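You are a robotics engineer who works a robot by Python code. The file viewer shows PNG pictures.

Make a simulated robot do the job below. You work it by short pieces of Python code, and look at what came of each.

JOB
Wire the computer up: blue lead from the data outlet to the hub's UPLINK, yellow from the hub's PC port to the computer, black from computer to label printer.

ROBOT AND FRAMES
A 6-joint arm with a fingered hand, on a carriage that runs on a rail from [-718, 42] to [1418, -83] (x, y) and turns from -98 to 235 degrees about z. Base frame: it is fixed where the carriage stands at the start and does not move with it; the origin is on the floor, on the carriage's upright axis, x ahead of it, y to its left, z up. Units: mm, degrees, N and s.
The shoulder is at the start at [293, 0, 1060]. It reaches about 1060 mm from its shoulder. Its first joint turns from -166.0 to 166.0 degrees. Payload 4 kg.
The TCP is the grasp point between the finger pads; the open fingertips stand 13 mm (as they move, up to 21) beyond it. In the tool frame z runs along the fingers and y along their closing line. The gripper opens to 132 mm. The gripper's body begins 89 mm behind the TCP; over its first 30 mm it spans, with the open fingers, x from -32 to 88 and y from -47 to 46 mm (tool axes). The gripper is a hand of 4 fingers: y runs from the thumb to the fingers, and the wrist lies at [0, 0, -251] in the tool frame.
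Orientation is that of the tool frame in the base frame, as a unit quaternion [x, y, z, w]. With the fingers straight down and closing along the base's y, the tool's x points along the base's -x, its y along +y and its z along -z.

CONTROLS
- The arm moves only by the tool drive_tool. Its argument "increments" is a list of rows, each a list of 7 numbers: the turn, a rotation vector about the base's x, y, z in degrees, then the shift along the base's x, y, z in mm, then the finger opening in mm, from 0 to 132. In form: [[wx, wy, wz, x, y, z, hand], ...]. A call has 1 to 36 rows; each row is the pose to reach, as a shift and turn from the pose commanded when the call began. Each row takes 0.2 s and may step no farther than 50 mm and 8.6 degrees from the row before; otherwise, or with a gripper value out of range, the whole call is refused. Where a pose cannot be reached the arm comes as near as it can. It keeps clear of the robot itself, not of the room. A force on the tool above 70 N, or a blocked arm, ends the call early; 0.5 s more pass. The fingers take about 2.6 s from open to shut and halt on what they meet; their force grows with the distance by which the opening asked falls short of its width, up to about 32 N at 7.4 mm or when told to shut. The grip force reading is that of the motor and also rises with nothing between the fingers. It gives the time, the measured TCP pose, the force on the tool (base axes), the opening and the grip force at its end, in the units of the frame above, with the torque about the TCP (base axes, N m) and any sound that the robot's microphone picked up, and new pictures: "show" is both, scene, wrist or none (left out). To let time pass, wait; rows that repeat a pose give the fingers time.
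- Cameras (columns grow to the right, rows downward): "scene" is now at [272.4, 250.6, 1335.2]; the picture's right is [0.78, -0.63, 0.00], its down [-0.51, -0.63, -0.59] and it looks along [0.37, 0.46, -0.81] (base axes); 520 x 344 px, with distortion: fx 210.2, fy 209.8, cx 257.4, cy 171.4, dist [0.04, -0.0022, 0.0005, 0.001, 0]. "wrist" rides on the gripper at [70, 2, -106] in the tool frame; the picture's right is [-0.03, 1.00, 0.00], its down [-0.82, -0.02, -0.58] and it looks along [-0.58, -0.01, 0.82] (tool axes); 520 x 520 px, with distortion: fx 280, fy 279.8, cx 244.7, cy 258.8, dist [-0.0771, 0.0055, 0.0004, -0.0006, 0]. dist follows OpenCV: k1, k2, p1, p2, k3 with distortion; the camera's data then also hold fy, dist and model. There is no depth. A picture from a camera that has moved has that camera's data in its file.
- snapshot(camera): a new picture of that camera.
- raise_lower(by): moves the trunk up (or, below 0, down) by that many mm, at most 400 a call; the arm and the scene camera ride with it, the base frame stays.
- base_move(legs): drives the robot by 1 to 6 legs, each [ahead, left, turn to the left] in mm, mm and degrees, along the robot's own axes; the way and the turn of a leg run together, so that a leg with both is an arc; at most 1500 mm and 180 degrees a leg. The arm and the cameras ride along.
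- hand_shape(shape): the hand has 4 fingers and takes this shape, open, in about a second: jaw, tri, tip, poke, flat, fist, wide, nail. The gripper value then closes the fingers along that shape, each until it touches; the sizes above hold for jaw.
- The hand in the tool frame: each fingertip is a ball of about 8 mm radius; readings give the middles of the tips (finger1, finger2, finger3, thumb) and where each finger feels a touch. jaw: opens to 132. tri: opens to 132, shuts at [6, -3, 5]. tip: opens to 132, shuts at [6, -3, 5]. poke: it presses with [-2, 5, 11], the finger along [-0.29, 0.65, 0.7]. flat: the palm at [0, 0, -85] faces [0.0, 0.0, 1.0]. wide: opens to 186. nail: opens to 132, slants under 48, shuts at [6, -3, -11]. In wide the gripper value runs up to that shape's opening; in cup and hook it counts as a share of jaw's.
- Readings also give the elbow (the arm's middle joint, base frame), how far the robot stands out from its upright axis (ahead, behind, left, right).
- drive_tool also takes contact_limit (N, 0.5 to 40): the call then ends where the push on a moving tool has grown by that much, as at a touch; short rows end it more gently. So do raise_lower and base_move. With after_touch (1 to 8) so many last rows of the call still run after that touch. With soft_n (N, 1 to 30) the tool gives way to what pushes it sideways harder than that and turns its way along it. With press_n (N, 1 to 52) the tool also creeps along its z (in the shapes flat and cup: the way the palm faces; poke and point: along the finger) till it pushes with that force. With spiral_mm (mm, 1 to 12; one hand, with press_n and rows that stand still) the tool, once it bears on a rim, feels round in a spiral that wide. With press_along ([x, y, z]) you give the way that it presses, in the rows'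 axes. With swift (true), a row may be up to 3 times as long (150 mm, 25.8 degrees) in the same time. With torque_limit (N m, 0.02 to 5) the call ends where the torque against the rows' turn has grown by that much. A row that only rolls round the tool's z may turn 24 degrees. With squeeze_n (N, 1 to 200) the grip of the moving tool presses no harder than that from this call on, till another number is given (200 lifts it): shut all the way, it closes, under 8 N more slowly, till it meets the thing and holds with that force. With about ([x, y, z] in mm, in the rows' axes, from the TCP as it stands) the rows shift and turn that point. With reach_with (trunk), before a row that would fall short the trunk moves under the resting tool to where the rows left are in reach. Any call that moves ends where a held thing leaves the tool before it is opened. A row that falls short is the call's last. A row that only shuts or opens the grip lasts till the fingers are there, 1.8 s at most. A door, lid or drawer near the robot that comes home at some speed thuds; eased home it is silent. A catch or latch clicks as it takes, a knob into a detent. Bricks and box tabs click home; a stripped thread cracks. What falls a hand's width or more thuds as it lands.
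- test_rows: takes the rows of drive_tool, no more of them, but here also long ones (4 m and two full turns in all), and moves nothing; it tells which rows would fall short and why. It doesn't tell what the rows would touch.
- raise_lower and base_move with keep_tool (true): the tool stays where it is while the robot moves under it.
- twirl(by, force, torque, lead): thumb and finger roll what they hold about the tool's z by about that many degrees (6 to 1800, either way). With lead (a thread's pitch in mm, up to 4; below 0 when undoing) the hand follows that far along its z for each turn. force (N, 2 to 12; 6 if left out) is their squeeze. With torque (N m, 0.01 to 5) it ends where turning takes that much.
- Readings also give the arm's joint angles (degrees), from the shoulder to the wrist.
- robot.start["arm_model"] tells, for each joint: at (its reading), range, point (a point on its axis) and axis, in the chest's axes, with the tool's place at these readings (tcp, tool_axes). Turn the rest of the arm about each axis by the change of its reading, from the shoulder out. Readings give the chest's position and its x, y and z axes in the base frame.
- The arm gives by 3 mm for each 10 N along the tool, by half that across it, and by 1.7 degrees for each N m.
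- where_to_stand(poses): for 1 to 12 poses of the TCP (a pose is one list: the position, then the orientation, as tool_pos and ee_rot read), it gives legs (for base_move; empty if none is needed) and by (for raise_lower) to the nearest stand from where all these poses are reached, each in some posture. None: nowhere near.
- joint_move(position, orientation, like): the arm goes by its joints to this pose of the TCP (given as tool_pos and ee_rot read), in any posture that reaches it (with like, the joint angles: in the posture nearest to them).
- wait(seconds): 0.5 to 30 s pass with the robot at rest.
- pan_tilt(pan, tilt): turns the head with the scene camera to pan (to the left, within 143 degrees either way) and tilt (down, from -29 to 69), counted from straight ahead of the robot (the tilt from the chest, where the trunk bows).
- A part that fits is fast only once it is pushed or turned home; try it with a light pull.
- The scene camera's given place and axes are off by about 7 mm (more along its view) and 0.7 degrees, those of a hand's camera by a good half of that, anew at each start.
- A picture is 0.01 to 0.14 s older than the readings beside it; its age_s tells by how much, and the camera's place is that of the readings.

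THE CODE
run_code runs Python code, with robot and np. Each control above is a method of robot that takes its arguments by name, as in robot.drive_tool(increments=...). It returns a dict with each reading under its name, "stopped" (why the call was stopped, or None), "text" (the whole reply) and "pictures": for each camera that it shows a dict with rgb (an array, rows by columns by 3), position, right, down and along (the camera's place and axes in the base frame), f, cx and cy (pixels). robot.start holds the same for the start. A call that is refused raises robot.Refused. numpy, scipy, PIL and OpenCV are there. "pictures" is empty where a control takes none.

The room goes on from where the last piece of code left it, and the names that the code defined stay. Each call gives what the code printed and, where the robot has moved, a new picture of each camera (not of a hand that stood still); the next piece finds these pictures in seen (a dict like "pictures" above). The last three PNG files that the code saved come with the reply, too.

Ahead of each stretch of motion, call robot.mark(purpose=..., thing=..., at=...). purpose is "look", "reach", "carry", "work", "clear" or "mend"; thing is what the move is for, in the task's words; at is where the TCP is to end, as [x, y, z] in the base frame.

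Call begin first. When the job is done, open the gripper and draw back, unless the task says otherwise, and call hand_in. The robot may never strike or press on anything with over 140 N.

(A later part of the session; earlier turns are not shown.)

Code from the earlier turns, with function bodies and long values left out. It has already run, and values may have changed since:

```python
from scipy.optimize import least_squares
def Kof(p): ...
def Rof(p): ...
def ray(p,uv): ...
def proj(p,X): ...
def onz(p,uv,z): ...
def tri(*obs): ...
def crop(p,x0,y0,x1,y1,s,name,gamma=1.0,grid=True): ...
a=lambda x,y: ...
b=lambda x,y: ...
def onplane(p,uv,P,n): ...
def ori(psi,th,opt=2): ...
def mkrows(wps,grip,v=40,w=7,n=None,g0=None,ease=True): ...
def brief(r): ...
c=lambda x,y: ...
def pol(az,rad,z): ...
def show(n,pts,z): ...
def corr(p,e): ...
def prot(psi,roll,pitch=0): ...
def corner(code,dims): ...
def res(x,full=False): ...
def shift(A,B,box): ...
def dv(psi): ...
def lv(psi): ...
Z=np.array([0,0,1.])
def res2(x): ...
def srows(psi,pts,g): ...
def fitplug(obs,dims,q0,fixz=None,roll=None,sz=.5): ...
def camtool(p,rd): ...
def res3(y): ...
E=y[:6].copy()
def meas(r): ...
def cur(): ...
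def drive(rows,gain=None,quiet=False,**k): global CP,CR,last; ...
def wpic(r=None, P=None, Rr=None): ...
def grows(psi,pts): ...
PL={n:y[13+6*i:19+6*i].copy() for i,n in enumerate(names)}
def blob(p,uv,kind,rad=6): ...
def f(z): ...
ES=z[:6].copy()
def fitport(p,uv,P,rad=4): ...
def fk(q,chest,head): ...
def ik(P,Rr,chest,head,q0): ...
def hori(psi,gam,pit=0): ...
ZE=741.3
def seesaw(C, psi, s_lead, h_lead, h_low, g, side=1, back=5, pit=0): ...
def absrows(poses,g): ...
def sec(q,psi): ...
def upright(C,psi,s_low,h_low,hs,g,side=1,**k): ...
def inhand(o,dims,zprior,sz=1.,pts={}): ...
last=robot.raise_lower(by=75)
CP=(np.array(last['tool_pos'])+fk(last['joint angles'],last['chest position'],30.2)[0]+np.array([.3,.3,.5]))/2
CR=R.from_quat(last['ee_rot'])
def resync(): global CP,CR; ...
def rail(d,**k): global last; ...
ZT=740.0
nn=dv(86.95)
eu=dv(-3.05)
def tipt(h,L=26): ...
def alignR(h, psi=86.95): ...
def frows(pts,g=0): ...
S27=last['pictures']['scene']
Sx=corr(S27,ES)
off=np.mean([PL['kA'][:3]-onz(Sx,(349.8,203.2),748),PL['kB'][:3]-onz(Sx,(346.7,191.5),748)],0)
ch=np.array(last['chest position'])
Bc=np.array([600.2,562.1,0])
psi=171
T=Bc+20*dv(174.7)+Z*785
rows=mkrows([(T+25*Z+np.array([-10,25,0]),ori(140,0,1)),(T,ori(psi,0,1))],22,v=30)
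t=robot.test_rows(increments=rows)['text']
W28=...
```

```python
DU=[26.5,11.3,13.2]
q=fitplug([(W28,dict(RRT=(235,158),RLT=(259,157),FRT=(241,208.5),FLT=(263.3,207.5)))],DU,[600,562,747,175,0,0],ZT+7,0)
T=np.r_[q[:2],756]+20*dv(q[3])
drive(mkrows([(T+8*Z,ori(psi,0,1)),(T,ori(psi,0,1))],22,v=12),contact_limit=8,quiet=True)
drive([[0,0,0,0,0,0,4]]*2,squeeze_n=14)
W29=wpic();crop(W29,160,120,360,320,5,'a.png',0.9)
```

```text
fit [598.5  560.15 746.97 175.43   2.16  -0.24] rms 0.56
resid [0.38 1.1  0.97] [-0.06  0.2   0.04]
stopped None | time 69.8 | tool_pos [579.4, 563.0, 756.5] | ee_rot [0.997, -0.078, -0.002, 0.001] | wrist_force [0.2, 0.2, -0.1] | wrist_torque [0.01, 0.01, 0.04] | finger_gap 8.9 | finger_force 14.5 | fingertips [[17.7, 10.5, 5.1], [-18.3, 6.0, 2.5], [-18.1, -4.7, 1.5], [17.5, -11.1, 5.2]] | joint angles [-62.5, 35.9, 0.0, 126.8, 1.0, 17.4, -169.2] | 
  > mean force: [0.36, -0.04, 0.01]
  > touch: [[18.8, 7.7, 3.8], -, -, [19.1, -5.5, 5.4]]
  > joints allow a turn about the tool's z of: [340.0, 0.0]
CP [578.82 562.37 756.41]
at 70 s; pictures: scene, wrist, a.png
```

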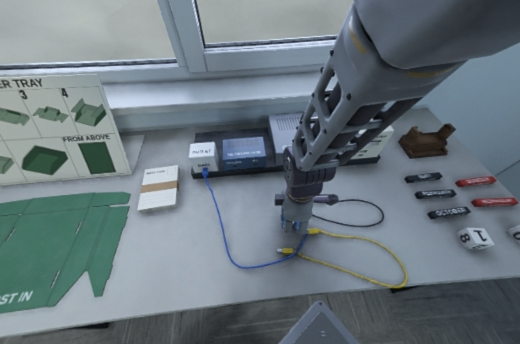

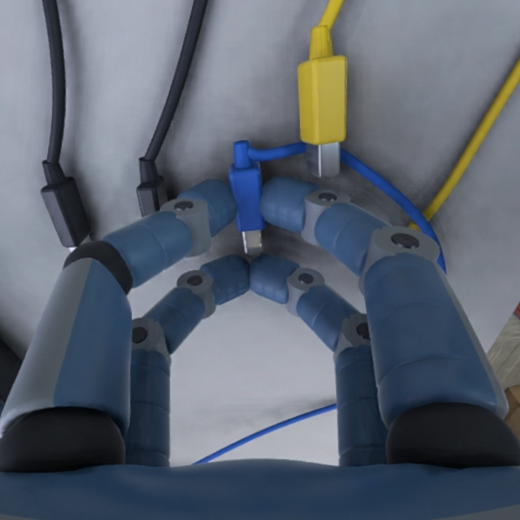

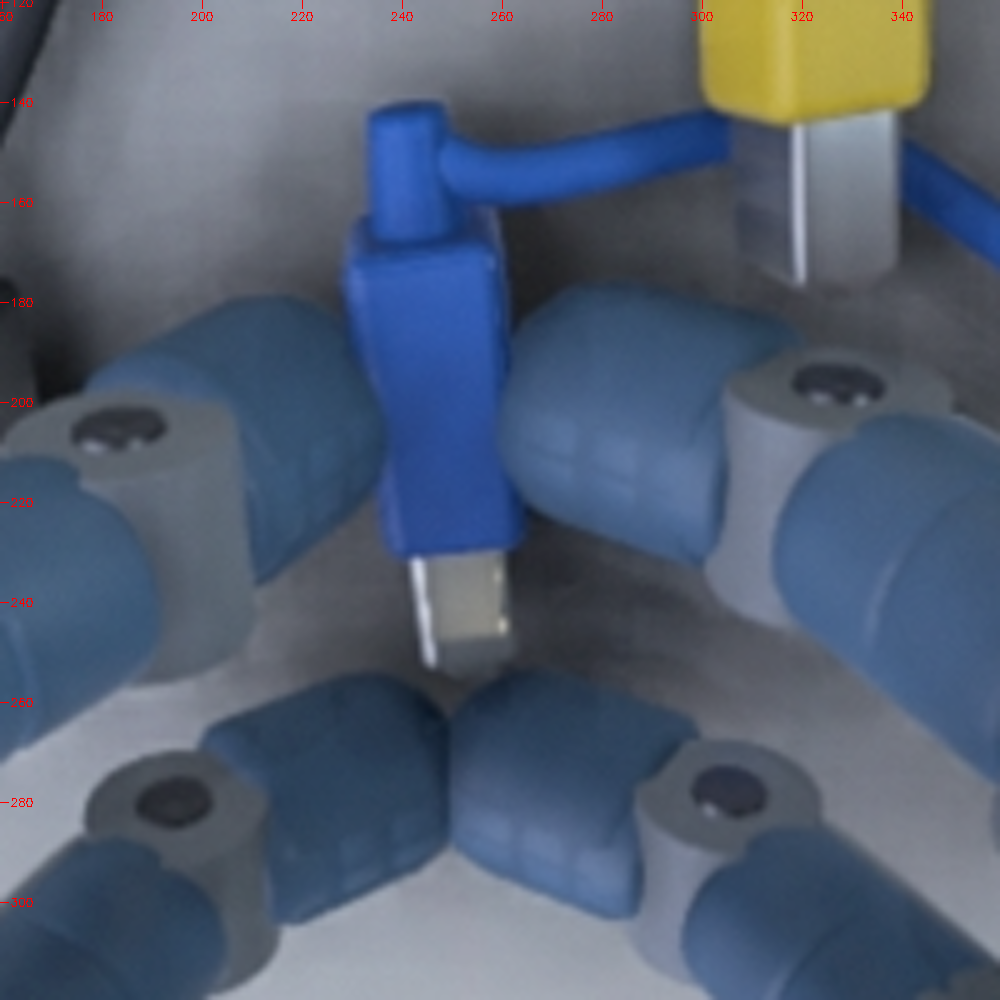

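```python
p0,r0=cur()
spot=np.array([482,645,0.]);T=spot+20*dv(92)+Z*764
wp=[(p0+22*dv(160)+8*Z,ori(166,0,1)),(np.array([535,600,850.]),ori(135,0,1)),(np.array([490,660,835.]),ori(98,0,1)),(T,ori(88,0,1))]
rows=mkrows(wp,4,v=28);print(len(rows),robot.test_rows(increments=rows)['text'].split('\n')[0])
print(robot.test_rows(increments=mkrows(wp+[(np.array([442,719,798.]),ori(87,0,1))],4,v=40))['text'].split('\n')[0])
print(robot.test_rows(increments=mkrows(wp+[(np.array([460,625,755.]),ori(87,0,1))],4,v=40))['text'].split('\n')[0])
```

```text
16 every row is in reach
every row is in reach
every row is in reach
at 70 s; pictures: scene, wrist
```

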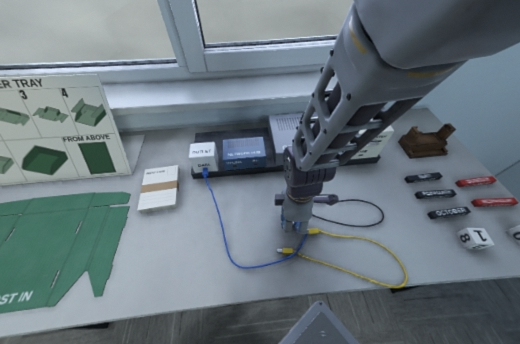

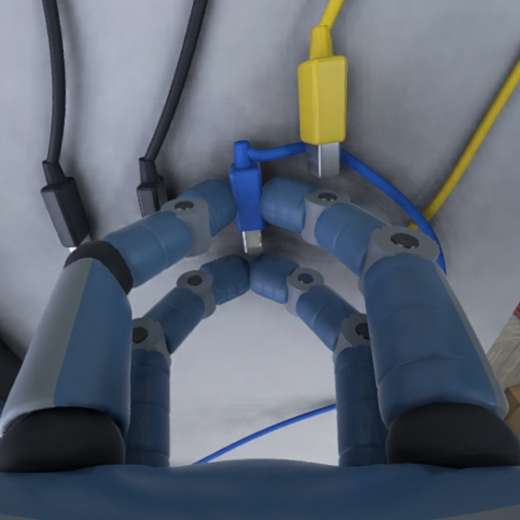

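```python
robot.mark(purpose="carry",thing="blue lead, second plug, to free table before the hub",at=list(T))
drive(rows,show='both')
W30=wpic();crop(W30,160,120,360,320,5,'a.png',0.9)
```

```text
resid [ 0.33 -1.25 -0.59] [-0.16 -0.16 -0.11]
stopped None | time 73.7 | tool_pos [481.7, 663.5, 763.7] | ee_rot [-0.694, 0.72, -0.002, 0.0] | wrist_force [-0.7, 0.0, -0.5] | wrist_torque [-0.01, 0.02, 0.05] | finger_gap 7.8 | finger_force 14.3 | fingertips [[17.7, 10.5, 5.1], [-18.3, 6.0, 2.5], [-18.1, -4.7, 1.5], [17.5, -11.1, 5.2]] | joint angles [-72.5, 43.1, 0.0, 106.0, -0.2, 31.0, -75.0] | 
  > touch: [[18.1, 7.2, 4.9], -, -, [18.7, -6.7, 5.4]]
  > joints allow a turn about the tool's z of: [240.0, -90.0]
CP [481.53 664.11 763.58]
at 74 s; pictures: scene, wrist, a.png
```

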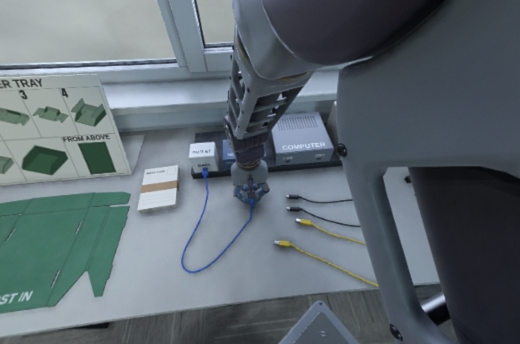

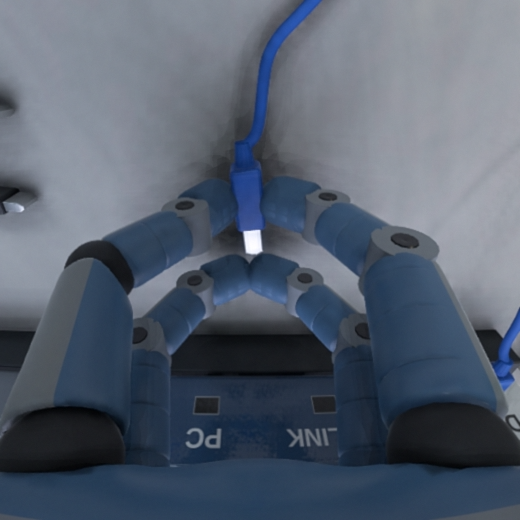

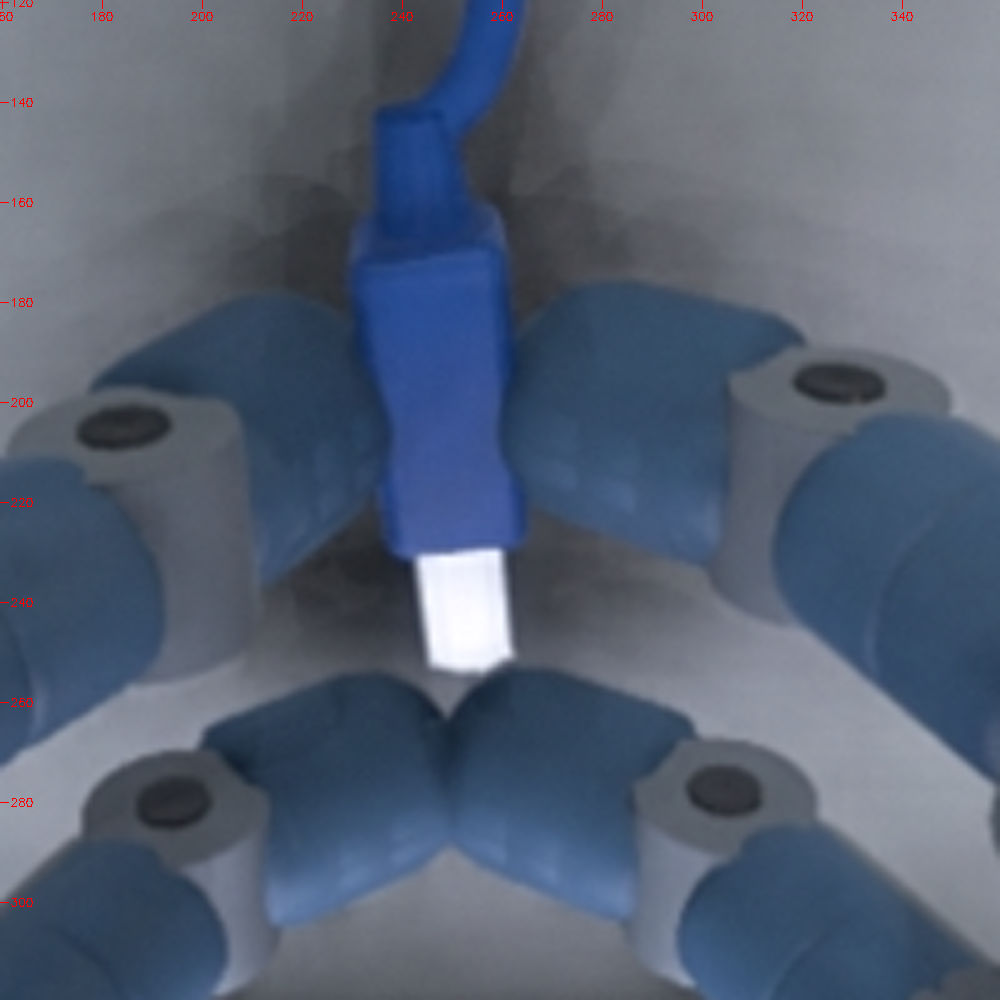

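```python
d_=dv(90)
rows=[[0,0,0,0,0,-4,4],[0,0,0,0,0,-7.3,4],[0,0,0,0,0,-7.3,24],[0,0,0,0,0,-7.3,24]]+[[0,0,0,*map(float,-b*d_+zz*Z),24] for b,zz in[(2,-1),(12,8),(26,13),(38,14)]]
drive(rows)
W31=wpic();crop(W31,160,150,360,350,5,'a.png',0.9)
pc=corr(W30,E)
crop(W30,180,370,350,460,6,'b.png',0.7)
```

```text
resid [0.55 0.87 1.87] [ 0.11 -0.05 -0.03]
stopped None | time 76.7 | tool_pos [481.7, 627.3, 779.5] | ee_rot [-0.694, 0.72, -0.001, 0.001] | wrist_force [0.3, 0.4, 0.0] | wrist_torque [-0.02, 0.01, 0.02] | finger_gap 24.5 | finger_force 0.1 | fingertips [[17.8, 20.5, 5.8], [-17.9, 19.4, 5.3], [-17.8, -20.4, 5.1], [17.5, -20.2, 4.7]] | joint angles [-73.3, 38.5, 0.0, 113.2, -0.2, 28.3, -74.2] | 
  > joints allow a turn about the tool's z of: [240.0, -100.0]
CP [481.67 626.33 778.05]
at 77 s; pictures: scene, wrist, a.png, b.png
```

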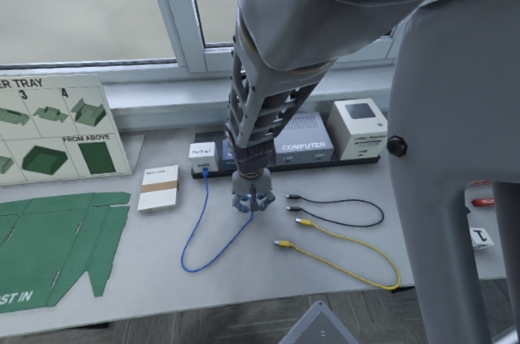

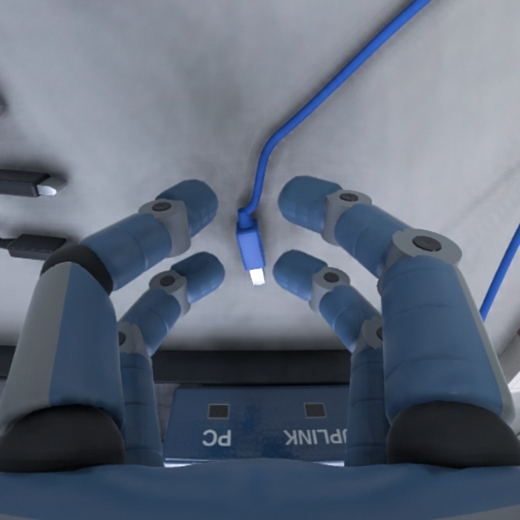

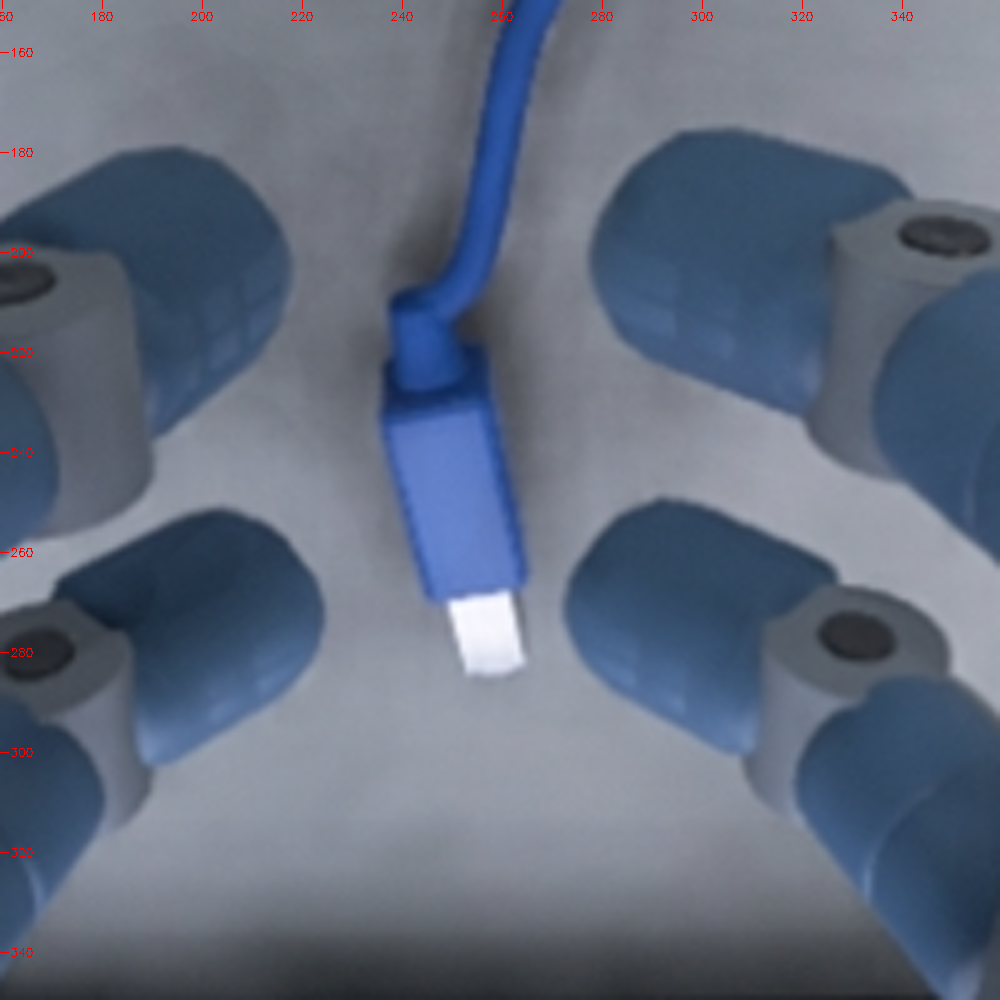

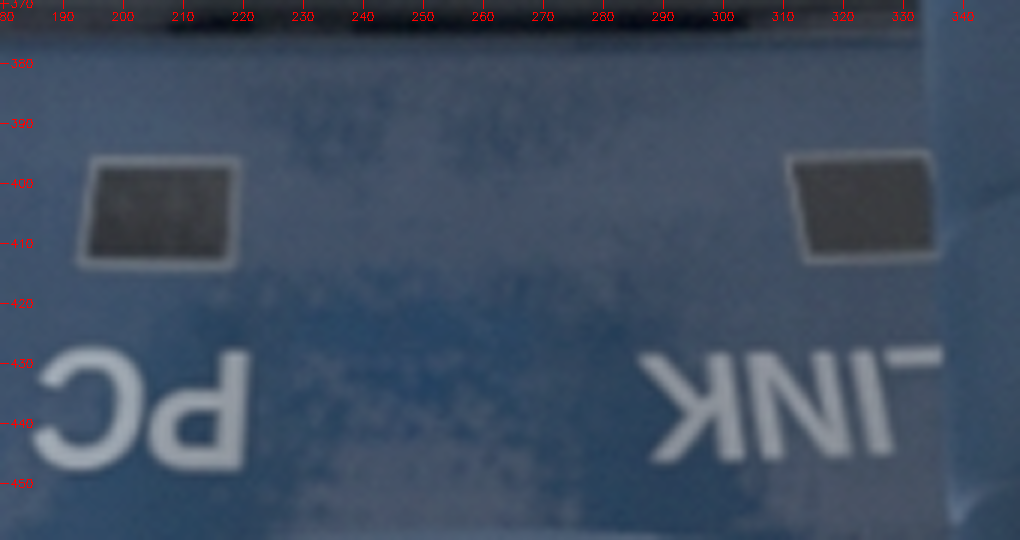

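```python
q=fitplug([(W31,dict(RRT=(236.5,231),RLT=(257.5,229),FRT=(245.5,270),FLT=(265,267)))],DU,[480,645,747,100,0,0],ZT+7,0)
CA=q[:3].copy();psi=q[3]-1
SW=[(-13,13.8),(-10,16.3),(-6.5,18.3),(-3,19.6),(1,20.3),(6,20.6),(11,20.7),(16,20.7)]
st=seesaw(CA,psi,-17.5,10.5,9.8,12)
rows0=mkrows([(st[0]+20*Z+6*lv(psi),st[1]),(st[0]+8*Z-lv(psi),st[1]),st],12,v=13)
sw=[seesaw(CA,psi,s_,h_,9.5,12) for s_,h_ in SW]
rows=rows0+absrows(sw,12);t=robot.test_rows(increments=rows)['text'];print(len(rows),t.split('\n')[0])
if t.startswith('every'):
    robot.mark(purpose="reach",thing="blue lead, second plug",at=list(st[0]))
    drive(rows0,quiet=True)
    robot.mark(purpose="work",thing="blue lead: lay the second plug flat",at=list(sw[-1][0]))
    drive(absrows(sw,12),contact_limit=12)
    W32=wpic();crop(W32,160,160,360,360,5,'a.png',0.9)
```

```text
fit [481.59 644.71 746.91  97.11   1.29  -0.54] rms 0.52
14 every row is in reach
resid [-1.06  1.29  0.88] [ 0.01  0.02 -0.15]
stopped None | time 80.3 | tool_pos [481.3, 622.8, 761.7] | ee_rot [0.727, -0.655, -0.138, 0.153] | wrist_force [-0.1, 0.2, 0.2] | wrist_torque [-0.03, 0.0, 0.0] | finger_gap 11.9 | finger_force 0.1 | fingertips [[17.6, 13.9, 4.9], [-18.3, 14.9, 4.6], [-18.0, -14.4, 4.7], [18.3, -14.1, 5.0]] | joint angles [-61.8, 42.4, 0.0, 114.3, 46.3, 33.9, -135.2] | 
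  > joints allow a turn about the tool's z of: [300.0, -30.0]
CP [482.51 622.03 761.2 ]
at 80 s; pictures: scene, wrist, a.png
```

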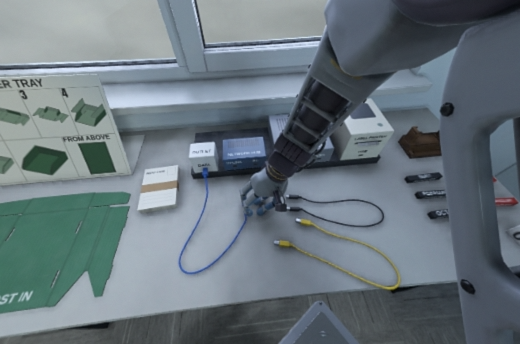

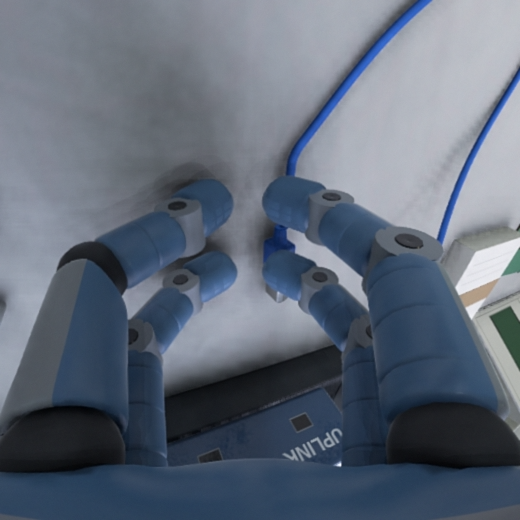

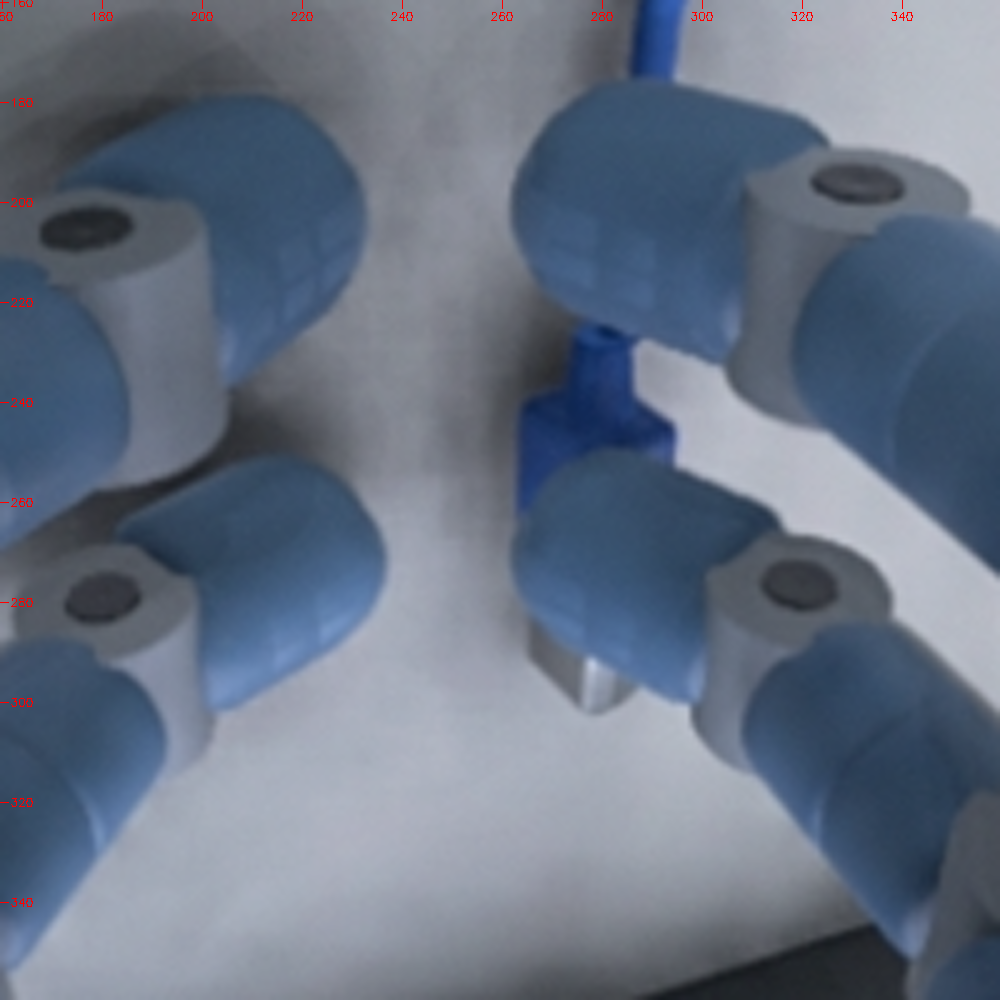

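```python
def fitpts(p,pts,q0,zf=None):
    pc=corr(p,E)
    def f(q):
        Rp=prot(*q[3:6]);X=np.array([q[:3]+Rp.apply(k) for k,_ in pts])
        return np.r_[((proj(pc,X)-np.array([v for _,v in pts]))/.7).ravel(),(q[2]-zf(q))/.7,q[5]/2]
    s=least_squares(f,q0);print('fit',s.x,'rms',np.sqrt(np.mean(s.fun**2)).round(2));return s.x
zup=lambda q:ZT+abs(np.sin(np.radians(q[4])))*5.8+abs(np.cos(np.radians(q[4])))*6.9
q=fitpts(W32,[(corner('RRB',DU),(263.5,240.5)),(corner('RLT',DU),(295,246.5)),([24,-4,-5.85],(265,291)),([24.5,-4,5.85],(278,302)),([-23.5,0,0],(280,226))],[457,642,747,97,-5,0],zup)
print((q[:3]-CA)@lv(psi),(q[:3]-CA)@dv(psi))
for sg in(1,-1):
    b_=CP+CR.apply([-18,sg*14.3,5]);print('ball',np.array([(b_-q[:3])@lv(psi),b_[2]-ZE,(b_-q[:3])@dv(psi)]))
```

```text
fit [456.89 644.94 747.48  97.23  -8.07  -1.35] rms 0.78
24.52677797846229 2.8623975500263357
ball [-7.95 21.08 -7.5 ]
ball [-34.12   9.56  -7.52]
at 80 s; pictures: none, as the robot has not moved
```

```python
psi=97.2;CA=q[:3]-1.0*lv(psi)
RP=[(3.9,23.3),(8.2,24.15),(12.2,24.3),(16,23.7),(19.7,22.4),(22.9,20.3),(25.3,18.3)]
def ss(s_,h_,g=12,dh=9.6,**k): return seesaw(CA,psi,s_,h_,max(h_-dh,9.2),g,**k)
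pre=[ss(-7,24.5,dh=11),ss(-2,25,dh=10),ss(0,24)]
fin=upright(CA,psi,-1.5,9.3,[16,12,9.3],12)
t=robot.test_rows(increments=absrows(pre+[ss(*p) for p in RP]+fin,12))['text'];print(t.split('\n')[0])
if t.startswith('every'):
    robot.mark(purpose="mend",thing="blue lead: lay the second plug flat",at=list(ss(*RP[-1])[0]))
    drive(absrows(pre+[ss(0,22.3),ss(0,21.2)],12),gain=.1)
    W33=wpic();crop(W33,160,160,360,360,5,'a.png',0.9)
```

```text
every row is in reach
resid [-0.13  0.37  1.13] [-0.17  0.27 -0.17]
stopped None | time 81.8 | tool_pos [474.5, 623.6, 762.9] | ee_rot [0.737, -0.652, -0.117, 0.134] | wrist_force [-1.2, 0.0, 1.4] | wrist_torque [0.02, 0.05, -0.01] | finger_gap 12.0 | finger_force 0.0 | fingertips [[17.6, 13.9, 4.9], [-17.7, 15.3, 5.4], [-18.0, -14.4, 4.7], [18.3, -14.1, 5.0]] | joint angles [-64.1, 41.9, 0.0, 113.6, 40.8, 32.4, -129.1] | 
  > touch: [-, [-22.3, 13.0, 13.0], -, -]
  > joints allow a turn about the tool's z of: [300.0, -40.0]
CP [475.41 624.14 762.51]
at 82 s; pictures: scene, wrist, a.png
```

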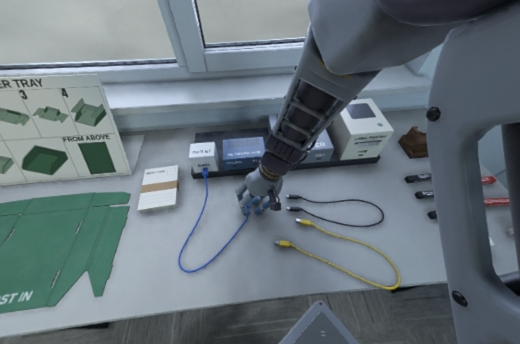

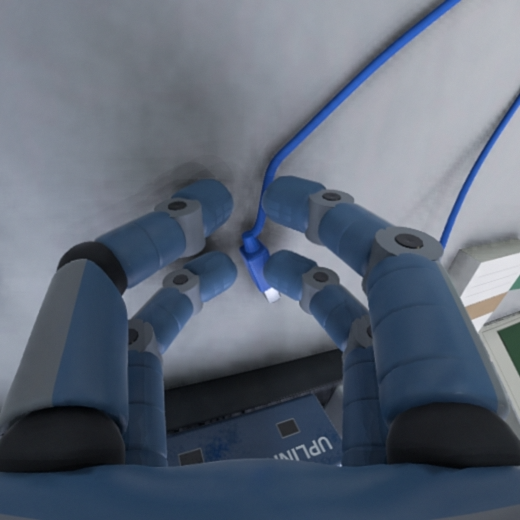

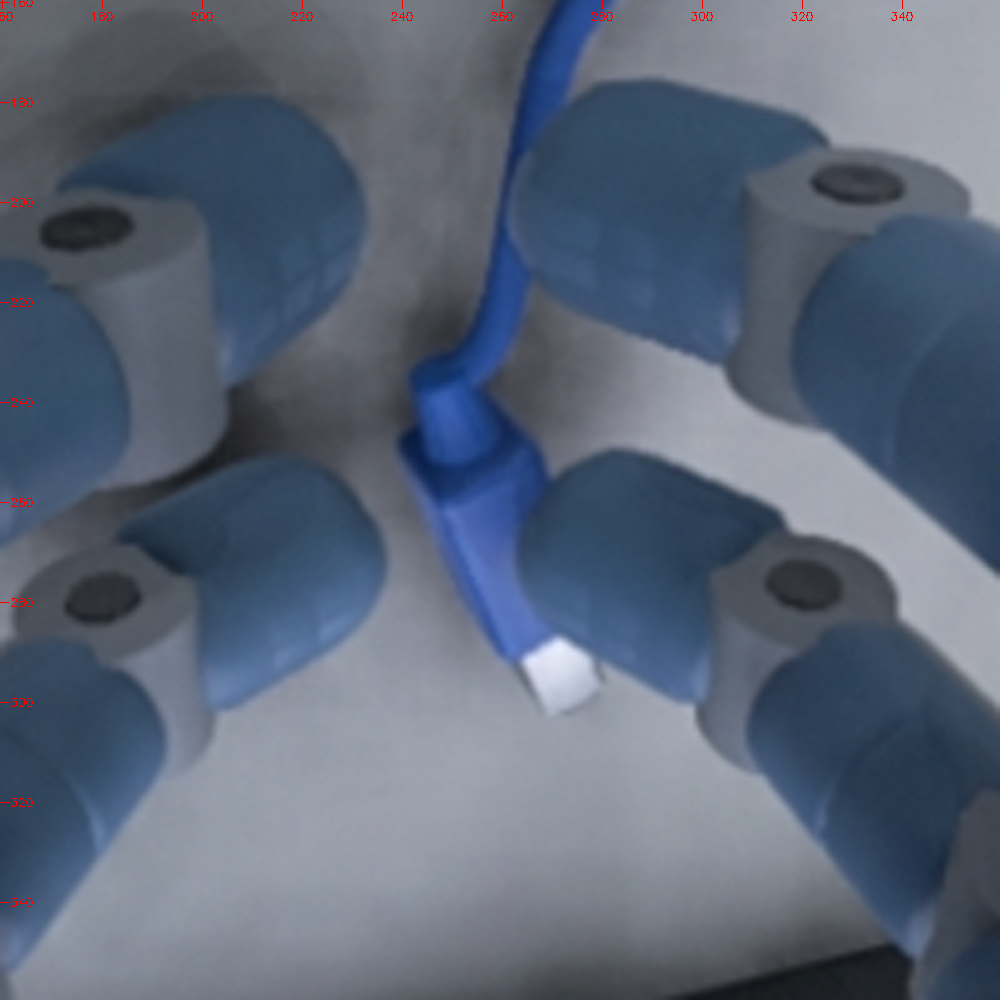

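```python
q=fitpts(W33,[(corner('RRB',DU),(239.3,247.5)),(corner('RRT',DU),(248,262)),(corner('RLT',DU),(267,251)),(corner('FRT',DU),(262.5,292)),([24.5,-4,5.85],(270,302.5)),([24.5,4,5.85],(280.5,295.5))],[464,642,747,120,0,0],zup)
for sg in(1,-1):
    b_=CP+CR.apply([-18,sg*14.3,5]);print('ball',np.array([(b_-q[:3])@lv(q[3]),b_[2]-ZE,(b_-q[:3])@dv(q[3])]))
```

```text
fit [460.87 647.78 746.51 116.41   0.41  -2.16] rms 0.72
ball [ 5.85 21.46 -5.65]
ball [-19.47  11.54 -14.51]
at 82 s; pictures: none, as the robot has not moved
```

```python
psi=116.4;CA=q[:3].copy()
p0,r0=cur()
a1=seesaw(CA,104,4.5,24,14.4,12);a2=seesaw(CA,111,2,24.5,14.9,12)
pre=[a1,a2,ss(0,24),ss(0,22.3),ss(0,21.2)]
fin=upright(CA,psi,-1.5,9.3,[16,12,9.3],12)
t=robot.test_rows(increments=absrows(pre+[ss(*p) for p in RP]+fin,12))['text'];print(t.split('\n')[0])
if t.startswith('every'):
    drive(absrows(pre,12),gain=.1)
    W34=wpic();crop(W34,160,160,360,360,5,'a.png',0.9)
```

```text
every row is in reach
resid [0.54 0.4  1.5 ] [-0.17 -0.   -0.3 ]
stopped None | time 83.0 | tool_pos [485.2, 634.2, 763.8] | ee_rot [0.835, -0.521, -0.092, 0.15] | wrist_force [0.4, 0.4, 2.4] | wrist_torque [0.02, 0.07, 0.0] | finger_gap 11.8 | finger_force 0.1 | fingertips [[17.6, 13.9, 4.9], [-18.3, 14.0, 4.9], [-18.0, -14.4, 4.7], [18.3, -14.1, 5.0]] | joint angles [-63.8, 44.6, 0.0, 106.6, 29.3, 40.7, -136.4] | 
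  > touch: [-, [-20.0, 11.3, 13.6], -, -]
  > joints allow a turn about the tool's z of: [310.0, -30.0]
CP [484.38 633.79 762.54]
at 83 s; pictures: scene, wrist, a.png
```

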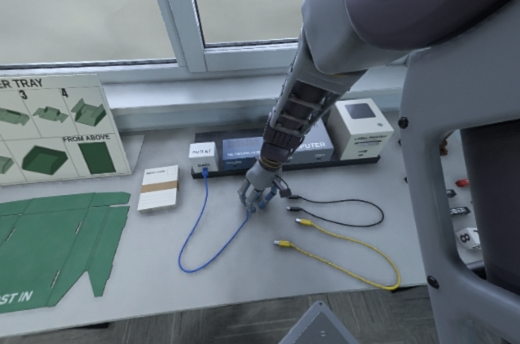

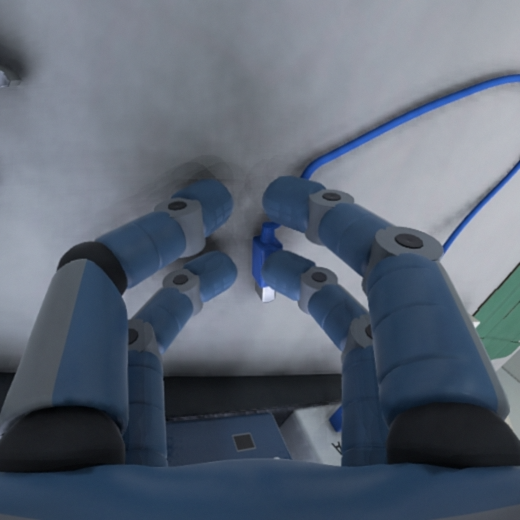

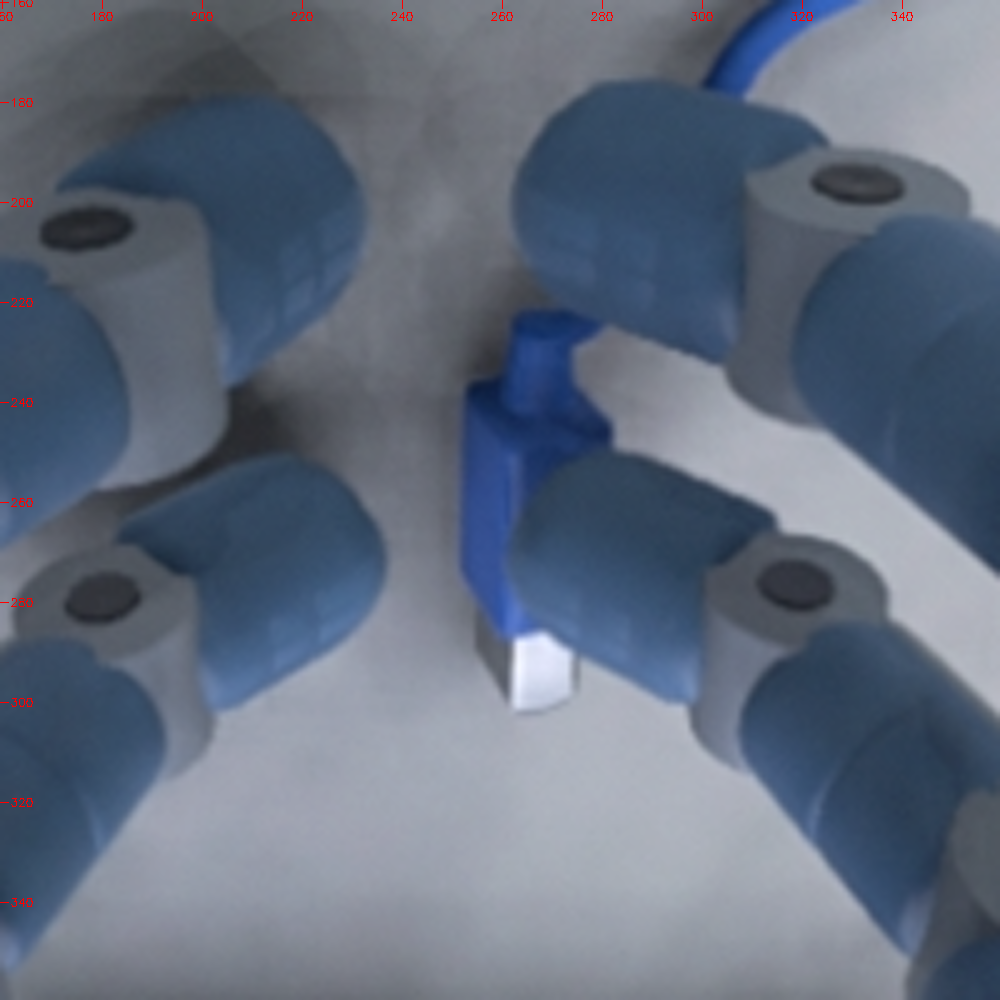

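```python
def rollpath(w,t,x0,phis,r=8):
    # plug w wide, t high as it stands; the tip starts x0 from the leading edge. gives (s,h) of the tip's middle
    f1=(w-x0)/r;out=[]
    for ph in np.radians(phis):
        x_=min(w,x0+r*ph);n_=min(ph,f1)
        out.append((w/2-x_*np.cos(ph)+t*np.sin(ph)+r*np.sin(n_),x_*np.sin(ph)+t*np.cos(ph)+r*np.cos(n_)))
    return out
RP=rollpath(12,14,6,[8,18,28,38,48,58,68,78]);print(np.array(RP))
drive(absrows([ss(s_,h_-1.0) for s_,h_ in RP],12),press_n=4,press_along=[0,0,-1])
W35=wpic();crop(W35,160,160,360,360,5,'a.png',0.9)
```

```text
[[ 2.01 22.78]
 [ 4.7  23.55]
 [ 7.58 24.08]
 [10.64 24.3 ]
 [13.83 24.14]
 [16.97 23.45]
 [19.94 22.22]
 [22.65 20.5 ]]
stopped None | time 85.2 | tool_pos [464.6, 624.1, 757.0] | ee_rot [0.838, -0.517, -0.091, 0.149] | wrist_force [2.0, 1.8, 6.8] | wrist_torque [-0.03, -0.12, 0.05] | finger_gap 12.4 | finger_force 0.1 | fingertips [[17.6, 13.9, 4.9], [-18.3, 14.0, 4.9], [-17.8, -12.3, 5.1], [17.6, -11.8, 3.7]] | joint angles [-66.1, 44.7, 0.0, 108.0, 30.8, 38.8, -136.3] | 
  > touch: [-, [-18.2, 6.9, 5.2], [-19.0, -10.6, 10.8], [19.0, -13.7, 12.9]]
  > joints allow a turn about the tool's z of: [310.0, -30.0]
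CP [465.08 624.5  757.13]
at 85 s; pictures: scene, wrist, a.png
```

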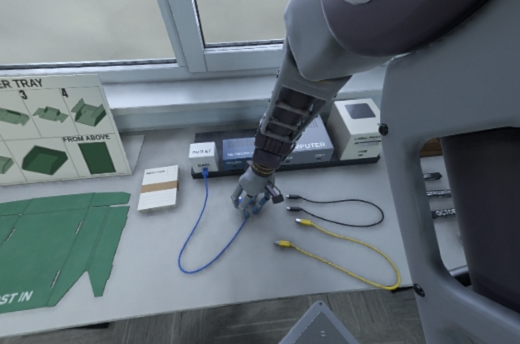

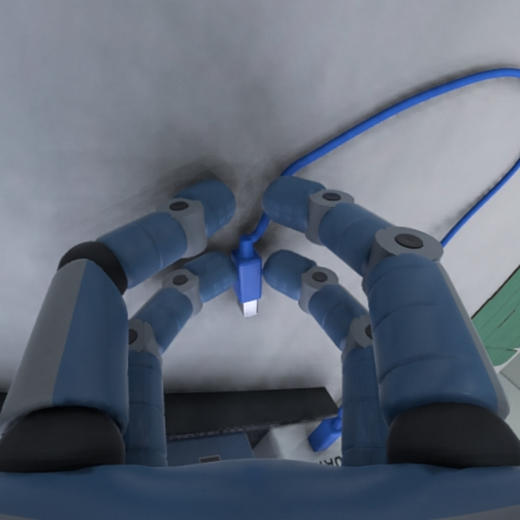

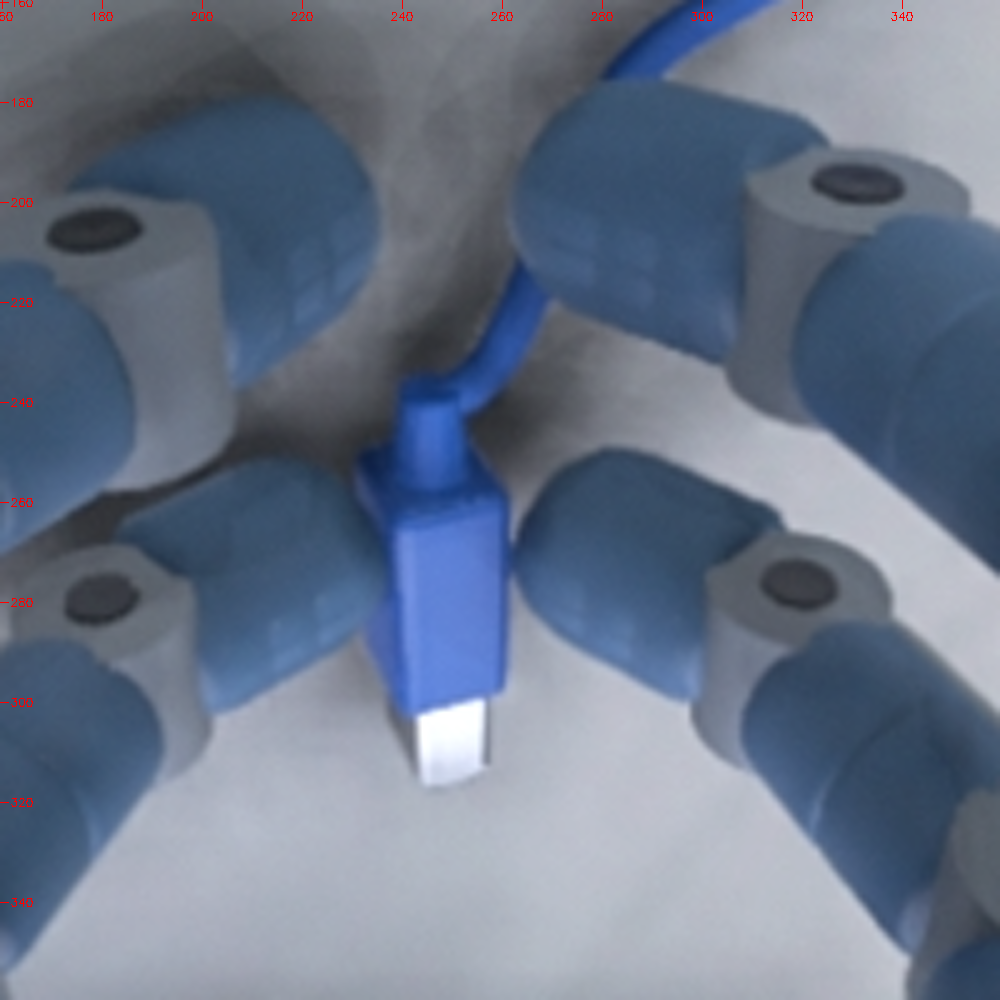

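```python
def seesaw(C,psi,s_lead,h_lead,h_low,g,side=1,back=5,pit=0):
    D=g+16.7;gam=np.arcsin((h_lead-h_low)/D)
    M=np.r_[C[:2],ZE]-back*dv(psi)+side*lv(psi)*(s_lead-D/2*np.cos(gam))+Z*(h_lead+h_low)/2
    Rr=hori(psi,side*np.degrees(gam),pit)
    return M-Rr.apply([-18,0,5]),Rr
def balls(q,g=13.3):
    for sg in(1,-1):
        b_=CP+CR.apply([-18,sg*(g+16.7)/2,5]);print('ball s,h,along',np.array([(b_-q[:3])@lv(q[3]),b_[2]-ZE,(b_-q[:3])@dv(q[3])]))
q=fitpts(W35,[(corner('RRB',DU),(231,251)),(corner('RRT',DU),(239,264.5)),(corner('RLT',DU),(261,259.5)),(corner('FRT',DU),(241,302.5)),(corner('FLT',DU),(260.5,297.5))],[452,642,747,117,0,0],zup);balls(q,12)
CA=q[:3].copy();psi=q[3]
pre=[seesaw(CA,psi,13.5,21,11.5,13.3),seesaw(CA,psi,9,24.5,12.5,13.3),seesaw(CA,psi,4.5,24.5,12,13.3)]
drive(absrows(pre,[16,16,13.3])+absrows(pre[-1:],13.3),gain=.3)
W36=wpic();crop(W36,160,160,360,360,5,'a.png',0.9)
```

```text
fit [452.78 645.77 746.16 117.73   0.09  -2.18] rms 0.87
ball s,h,along [13.87 16.04 -6.28]
ball s,h,along [-13.08   6.18  -6.79]
resid [-0.11 -0.93 -1.21] [ 0.16 -0.05 -0.22]
stopped None | time 86.2 | tool_pos [473.7, 629.4, 762.5] | ee_rot [0.836, -0.507, -0.111, 0.181] | wrist_force [0.1, 0.1, 0.6] | wrist_torque [-0.01, -0.01, 0.01] | finger_gap 14.0 | finger_force 0.1 | fingertips [[17.3, 14.7, 5.2], [-17.4, 14.9, 4.5], [-18.5, -15.1, 5.8], [19.2, -17.5, 5.8]] | joint angles [-63.4, 45.9, 0.0, 105.6, 33.4, 43.9, -141.3] | 
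  > joints allow a turn about the tool's z of: [310.0, -30.0]
CP [473.38 630.36 763.73]
at 86 s; pictures: scene, wrist, a.png
```

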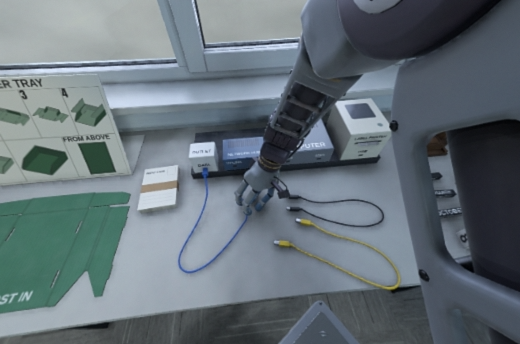

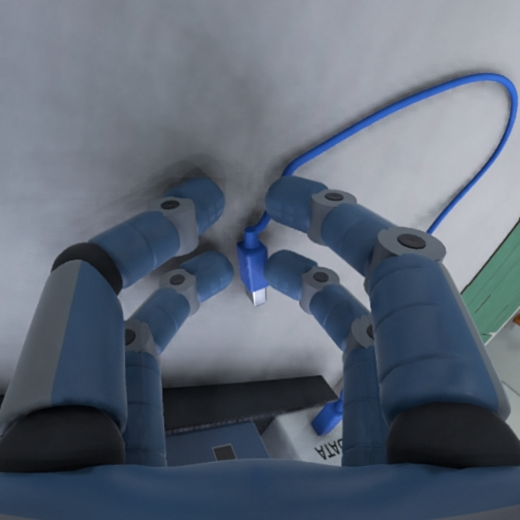

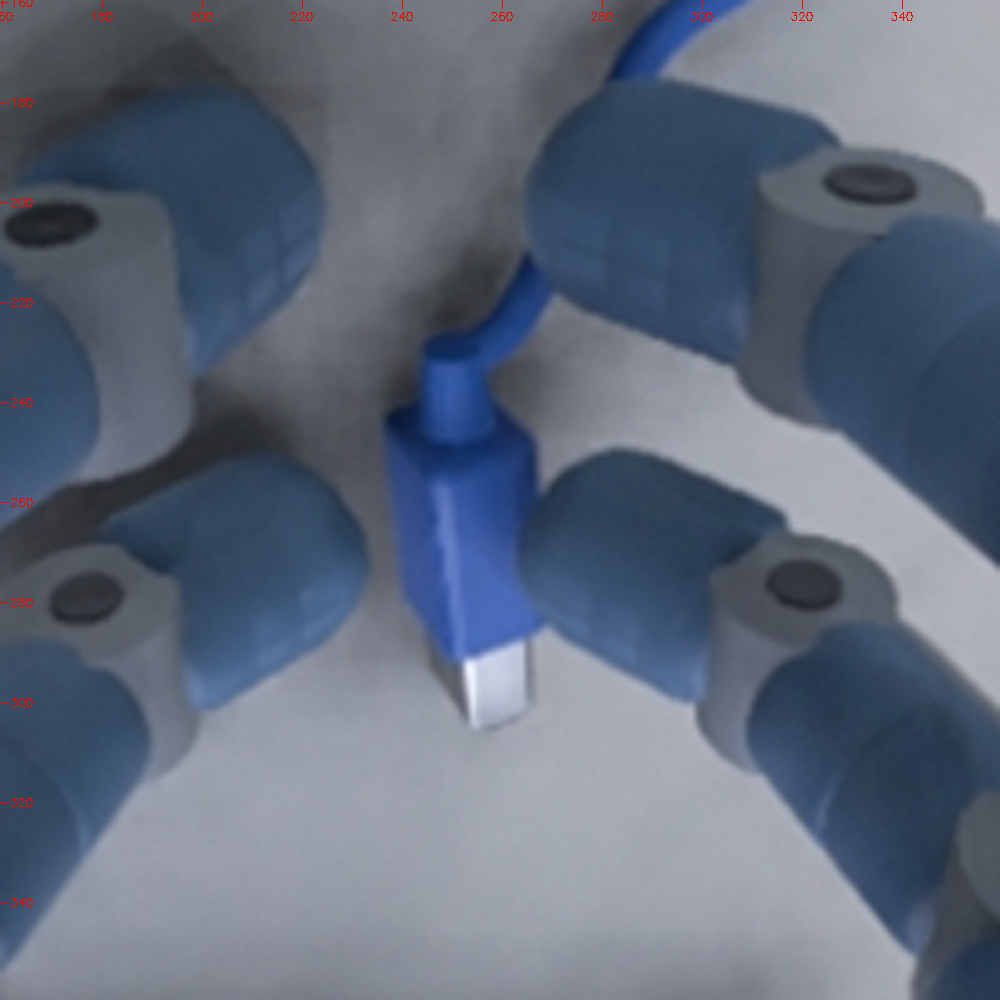

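```python
q=fitpts(W36,[(corner('RRB',DU),(236.7,243.5)),(corner('RRT',DU),(247.3,254.5)),(corner('RLT',DU),(266.5,249.5)),(corner('FRT',DU),(250.5,292.5)),(corner('FRB',DU),(240.5,279)),([24.5,-4,5.85],(254,305.5)),([24.5,4,5.85],(266,301))],[455,645,747,118,0,0],zup);balls(q)
CA=q[:3].copy();psi=q[3]
RP=rollpath(12,14,1.5,[0,10,20,30,40,50,60,70,80]);print(np.array(RP))
def ss(s_,h_,hl=9.2,g=13.3): return seesaw(CA,psi,s_,h_,hl,g)
drive(absrows([ss(RP[0][0],23,10.5),ss(RP[0][0],20.7),ss(RP[0][0],20.7)],13.3),gain=0)
drive(absrows([ss(s_,h_-1.3) for s_,h_ in RP[1:4]],13.3),gain=0)
W37=wpic();crop(W37,160,160,360,360,5,'a.png',0.9)
```

```text
fit [453.3  648.26 746.55 121.27   0.49  -0.32] rms 0.75
ball s,h,along [ 6.7  24.14 -6.77]
ball s,h,along [-20.53  11.65  -8.48]
[[ 4.5  22.  ]
 [ 6.97 22.17]
 [ 9.49 22.14]
 [12.07 21.9 ]
 [14.71 21.41]
 [17.4  20.64]
 [20.11 19.55]
 [22.82 18.12]
 [25.44 16.29]]
resid [-0.73 -0.13 -0.27] [ 0.18  0.28 -0.21]
stopped None | time 87.1 | tool_pos [473.9, 633.4, 760.0] | ee_rot [0.854, -0.482, -0.099, 0.17] | wrist_force [0.4, 0.5, 2.3] | wrist_torque [0.01, 0.07, 0.04] | finger_gap 13.6 | finger_force 0.0 | fingertips [[17.3, 14.7, 5.2], [-18.2, 16.1, 5.5], [-17.8, -14.5, 4.6], [19.1, -14.2, 4.9]] | joint angles [-64.2, 46.2, 0.0, 104.3, 30.0, 44.0, -141.2] | 
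  > touch: [-, [-17.8, 13.2, 11.7], -, -]
  > joints allow a turn about the tool's z of: [310.0, -30.0]
CP [474.88 634.46 760.87]
resid [-0.68 -0.58 -0.6 ] [0.31 0.12 0.1 ]
stopped None | time 88.1 | tool_pos [467.1, 629.5, 760.0] | ee_rot [0.856, -0.48, -0.097, 0.167] | wrist_force [-0.5, -0.4, 3.1] | wrist_torque [0.01, 0.03, 0.05] | finger_gap 12.7 | finger_force 0.1 | fingertips [[17.3, 14.7, 5.2], [-17.8, 15.0, 5.5], [-17.8, -14.5, 4.6], [19.1, -14.2, 4.9]] | joint angles [-65.1, 45.9, 0.0, 105.2, 30.2, 43.1, -140.8] | 
  > touch: [-, [-17.8, 10.3, 9.6], -, -]
  > joints allow a turn about the tool's z of: [310.0, -30.0]
CP [468.41 630.53 760.82]
at 88 s; pictures: scene, wrist, a.png
```

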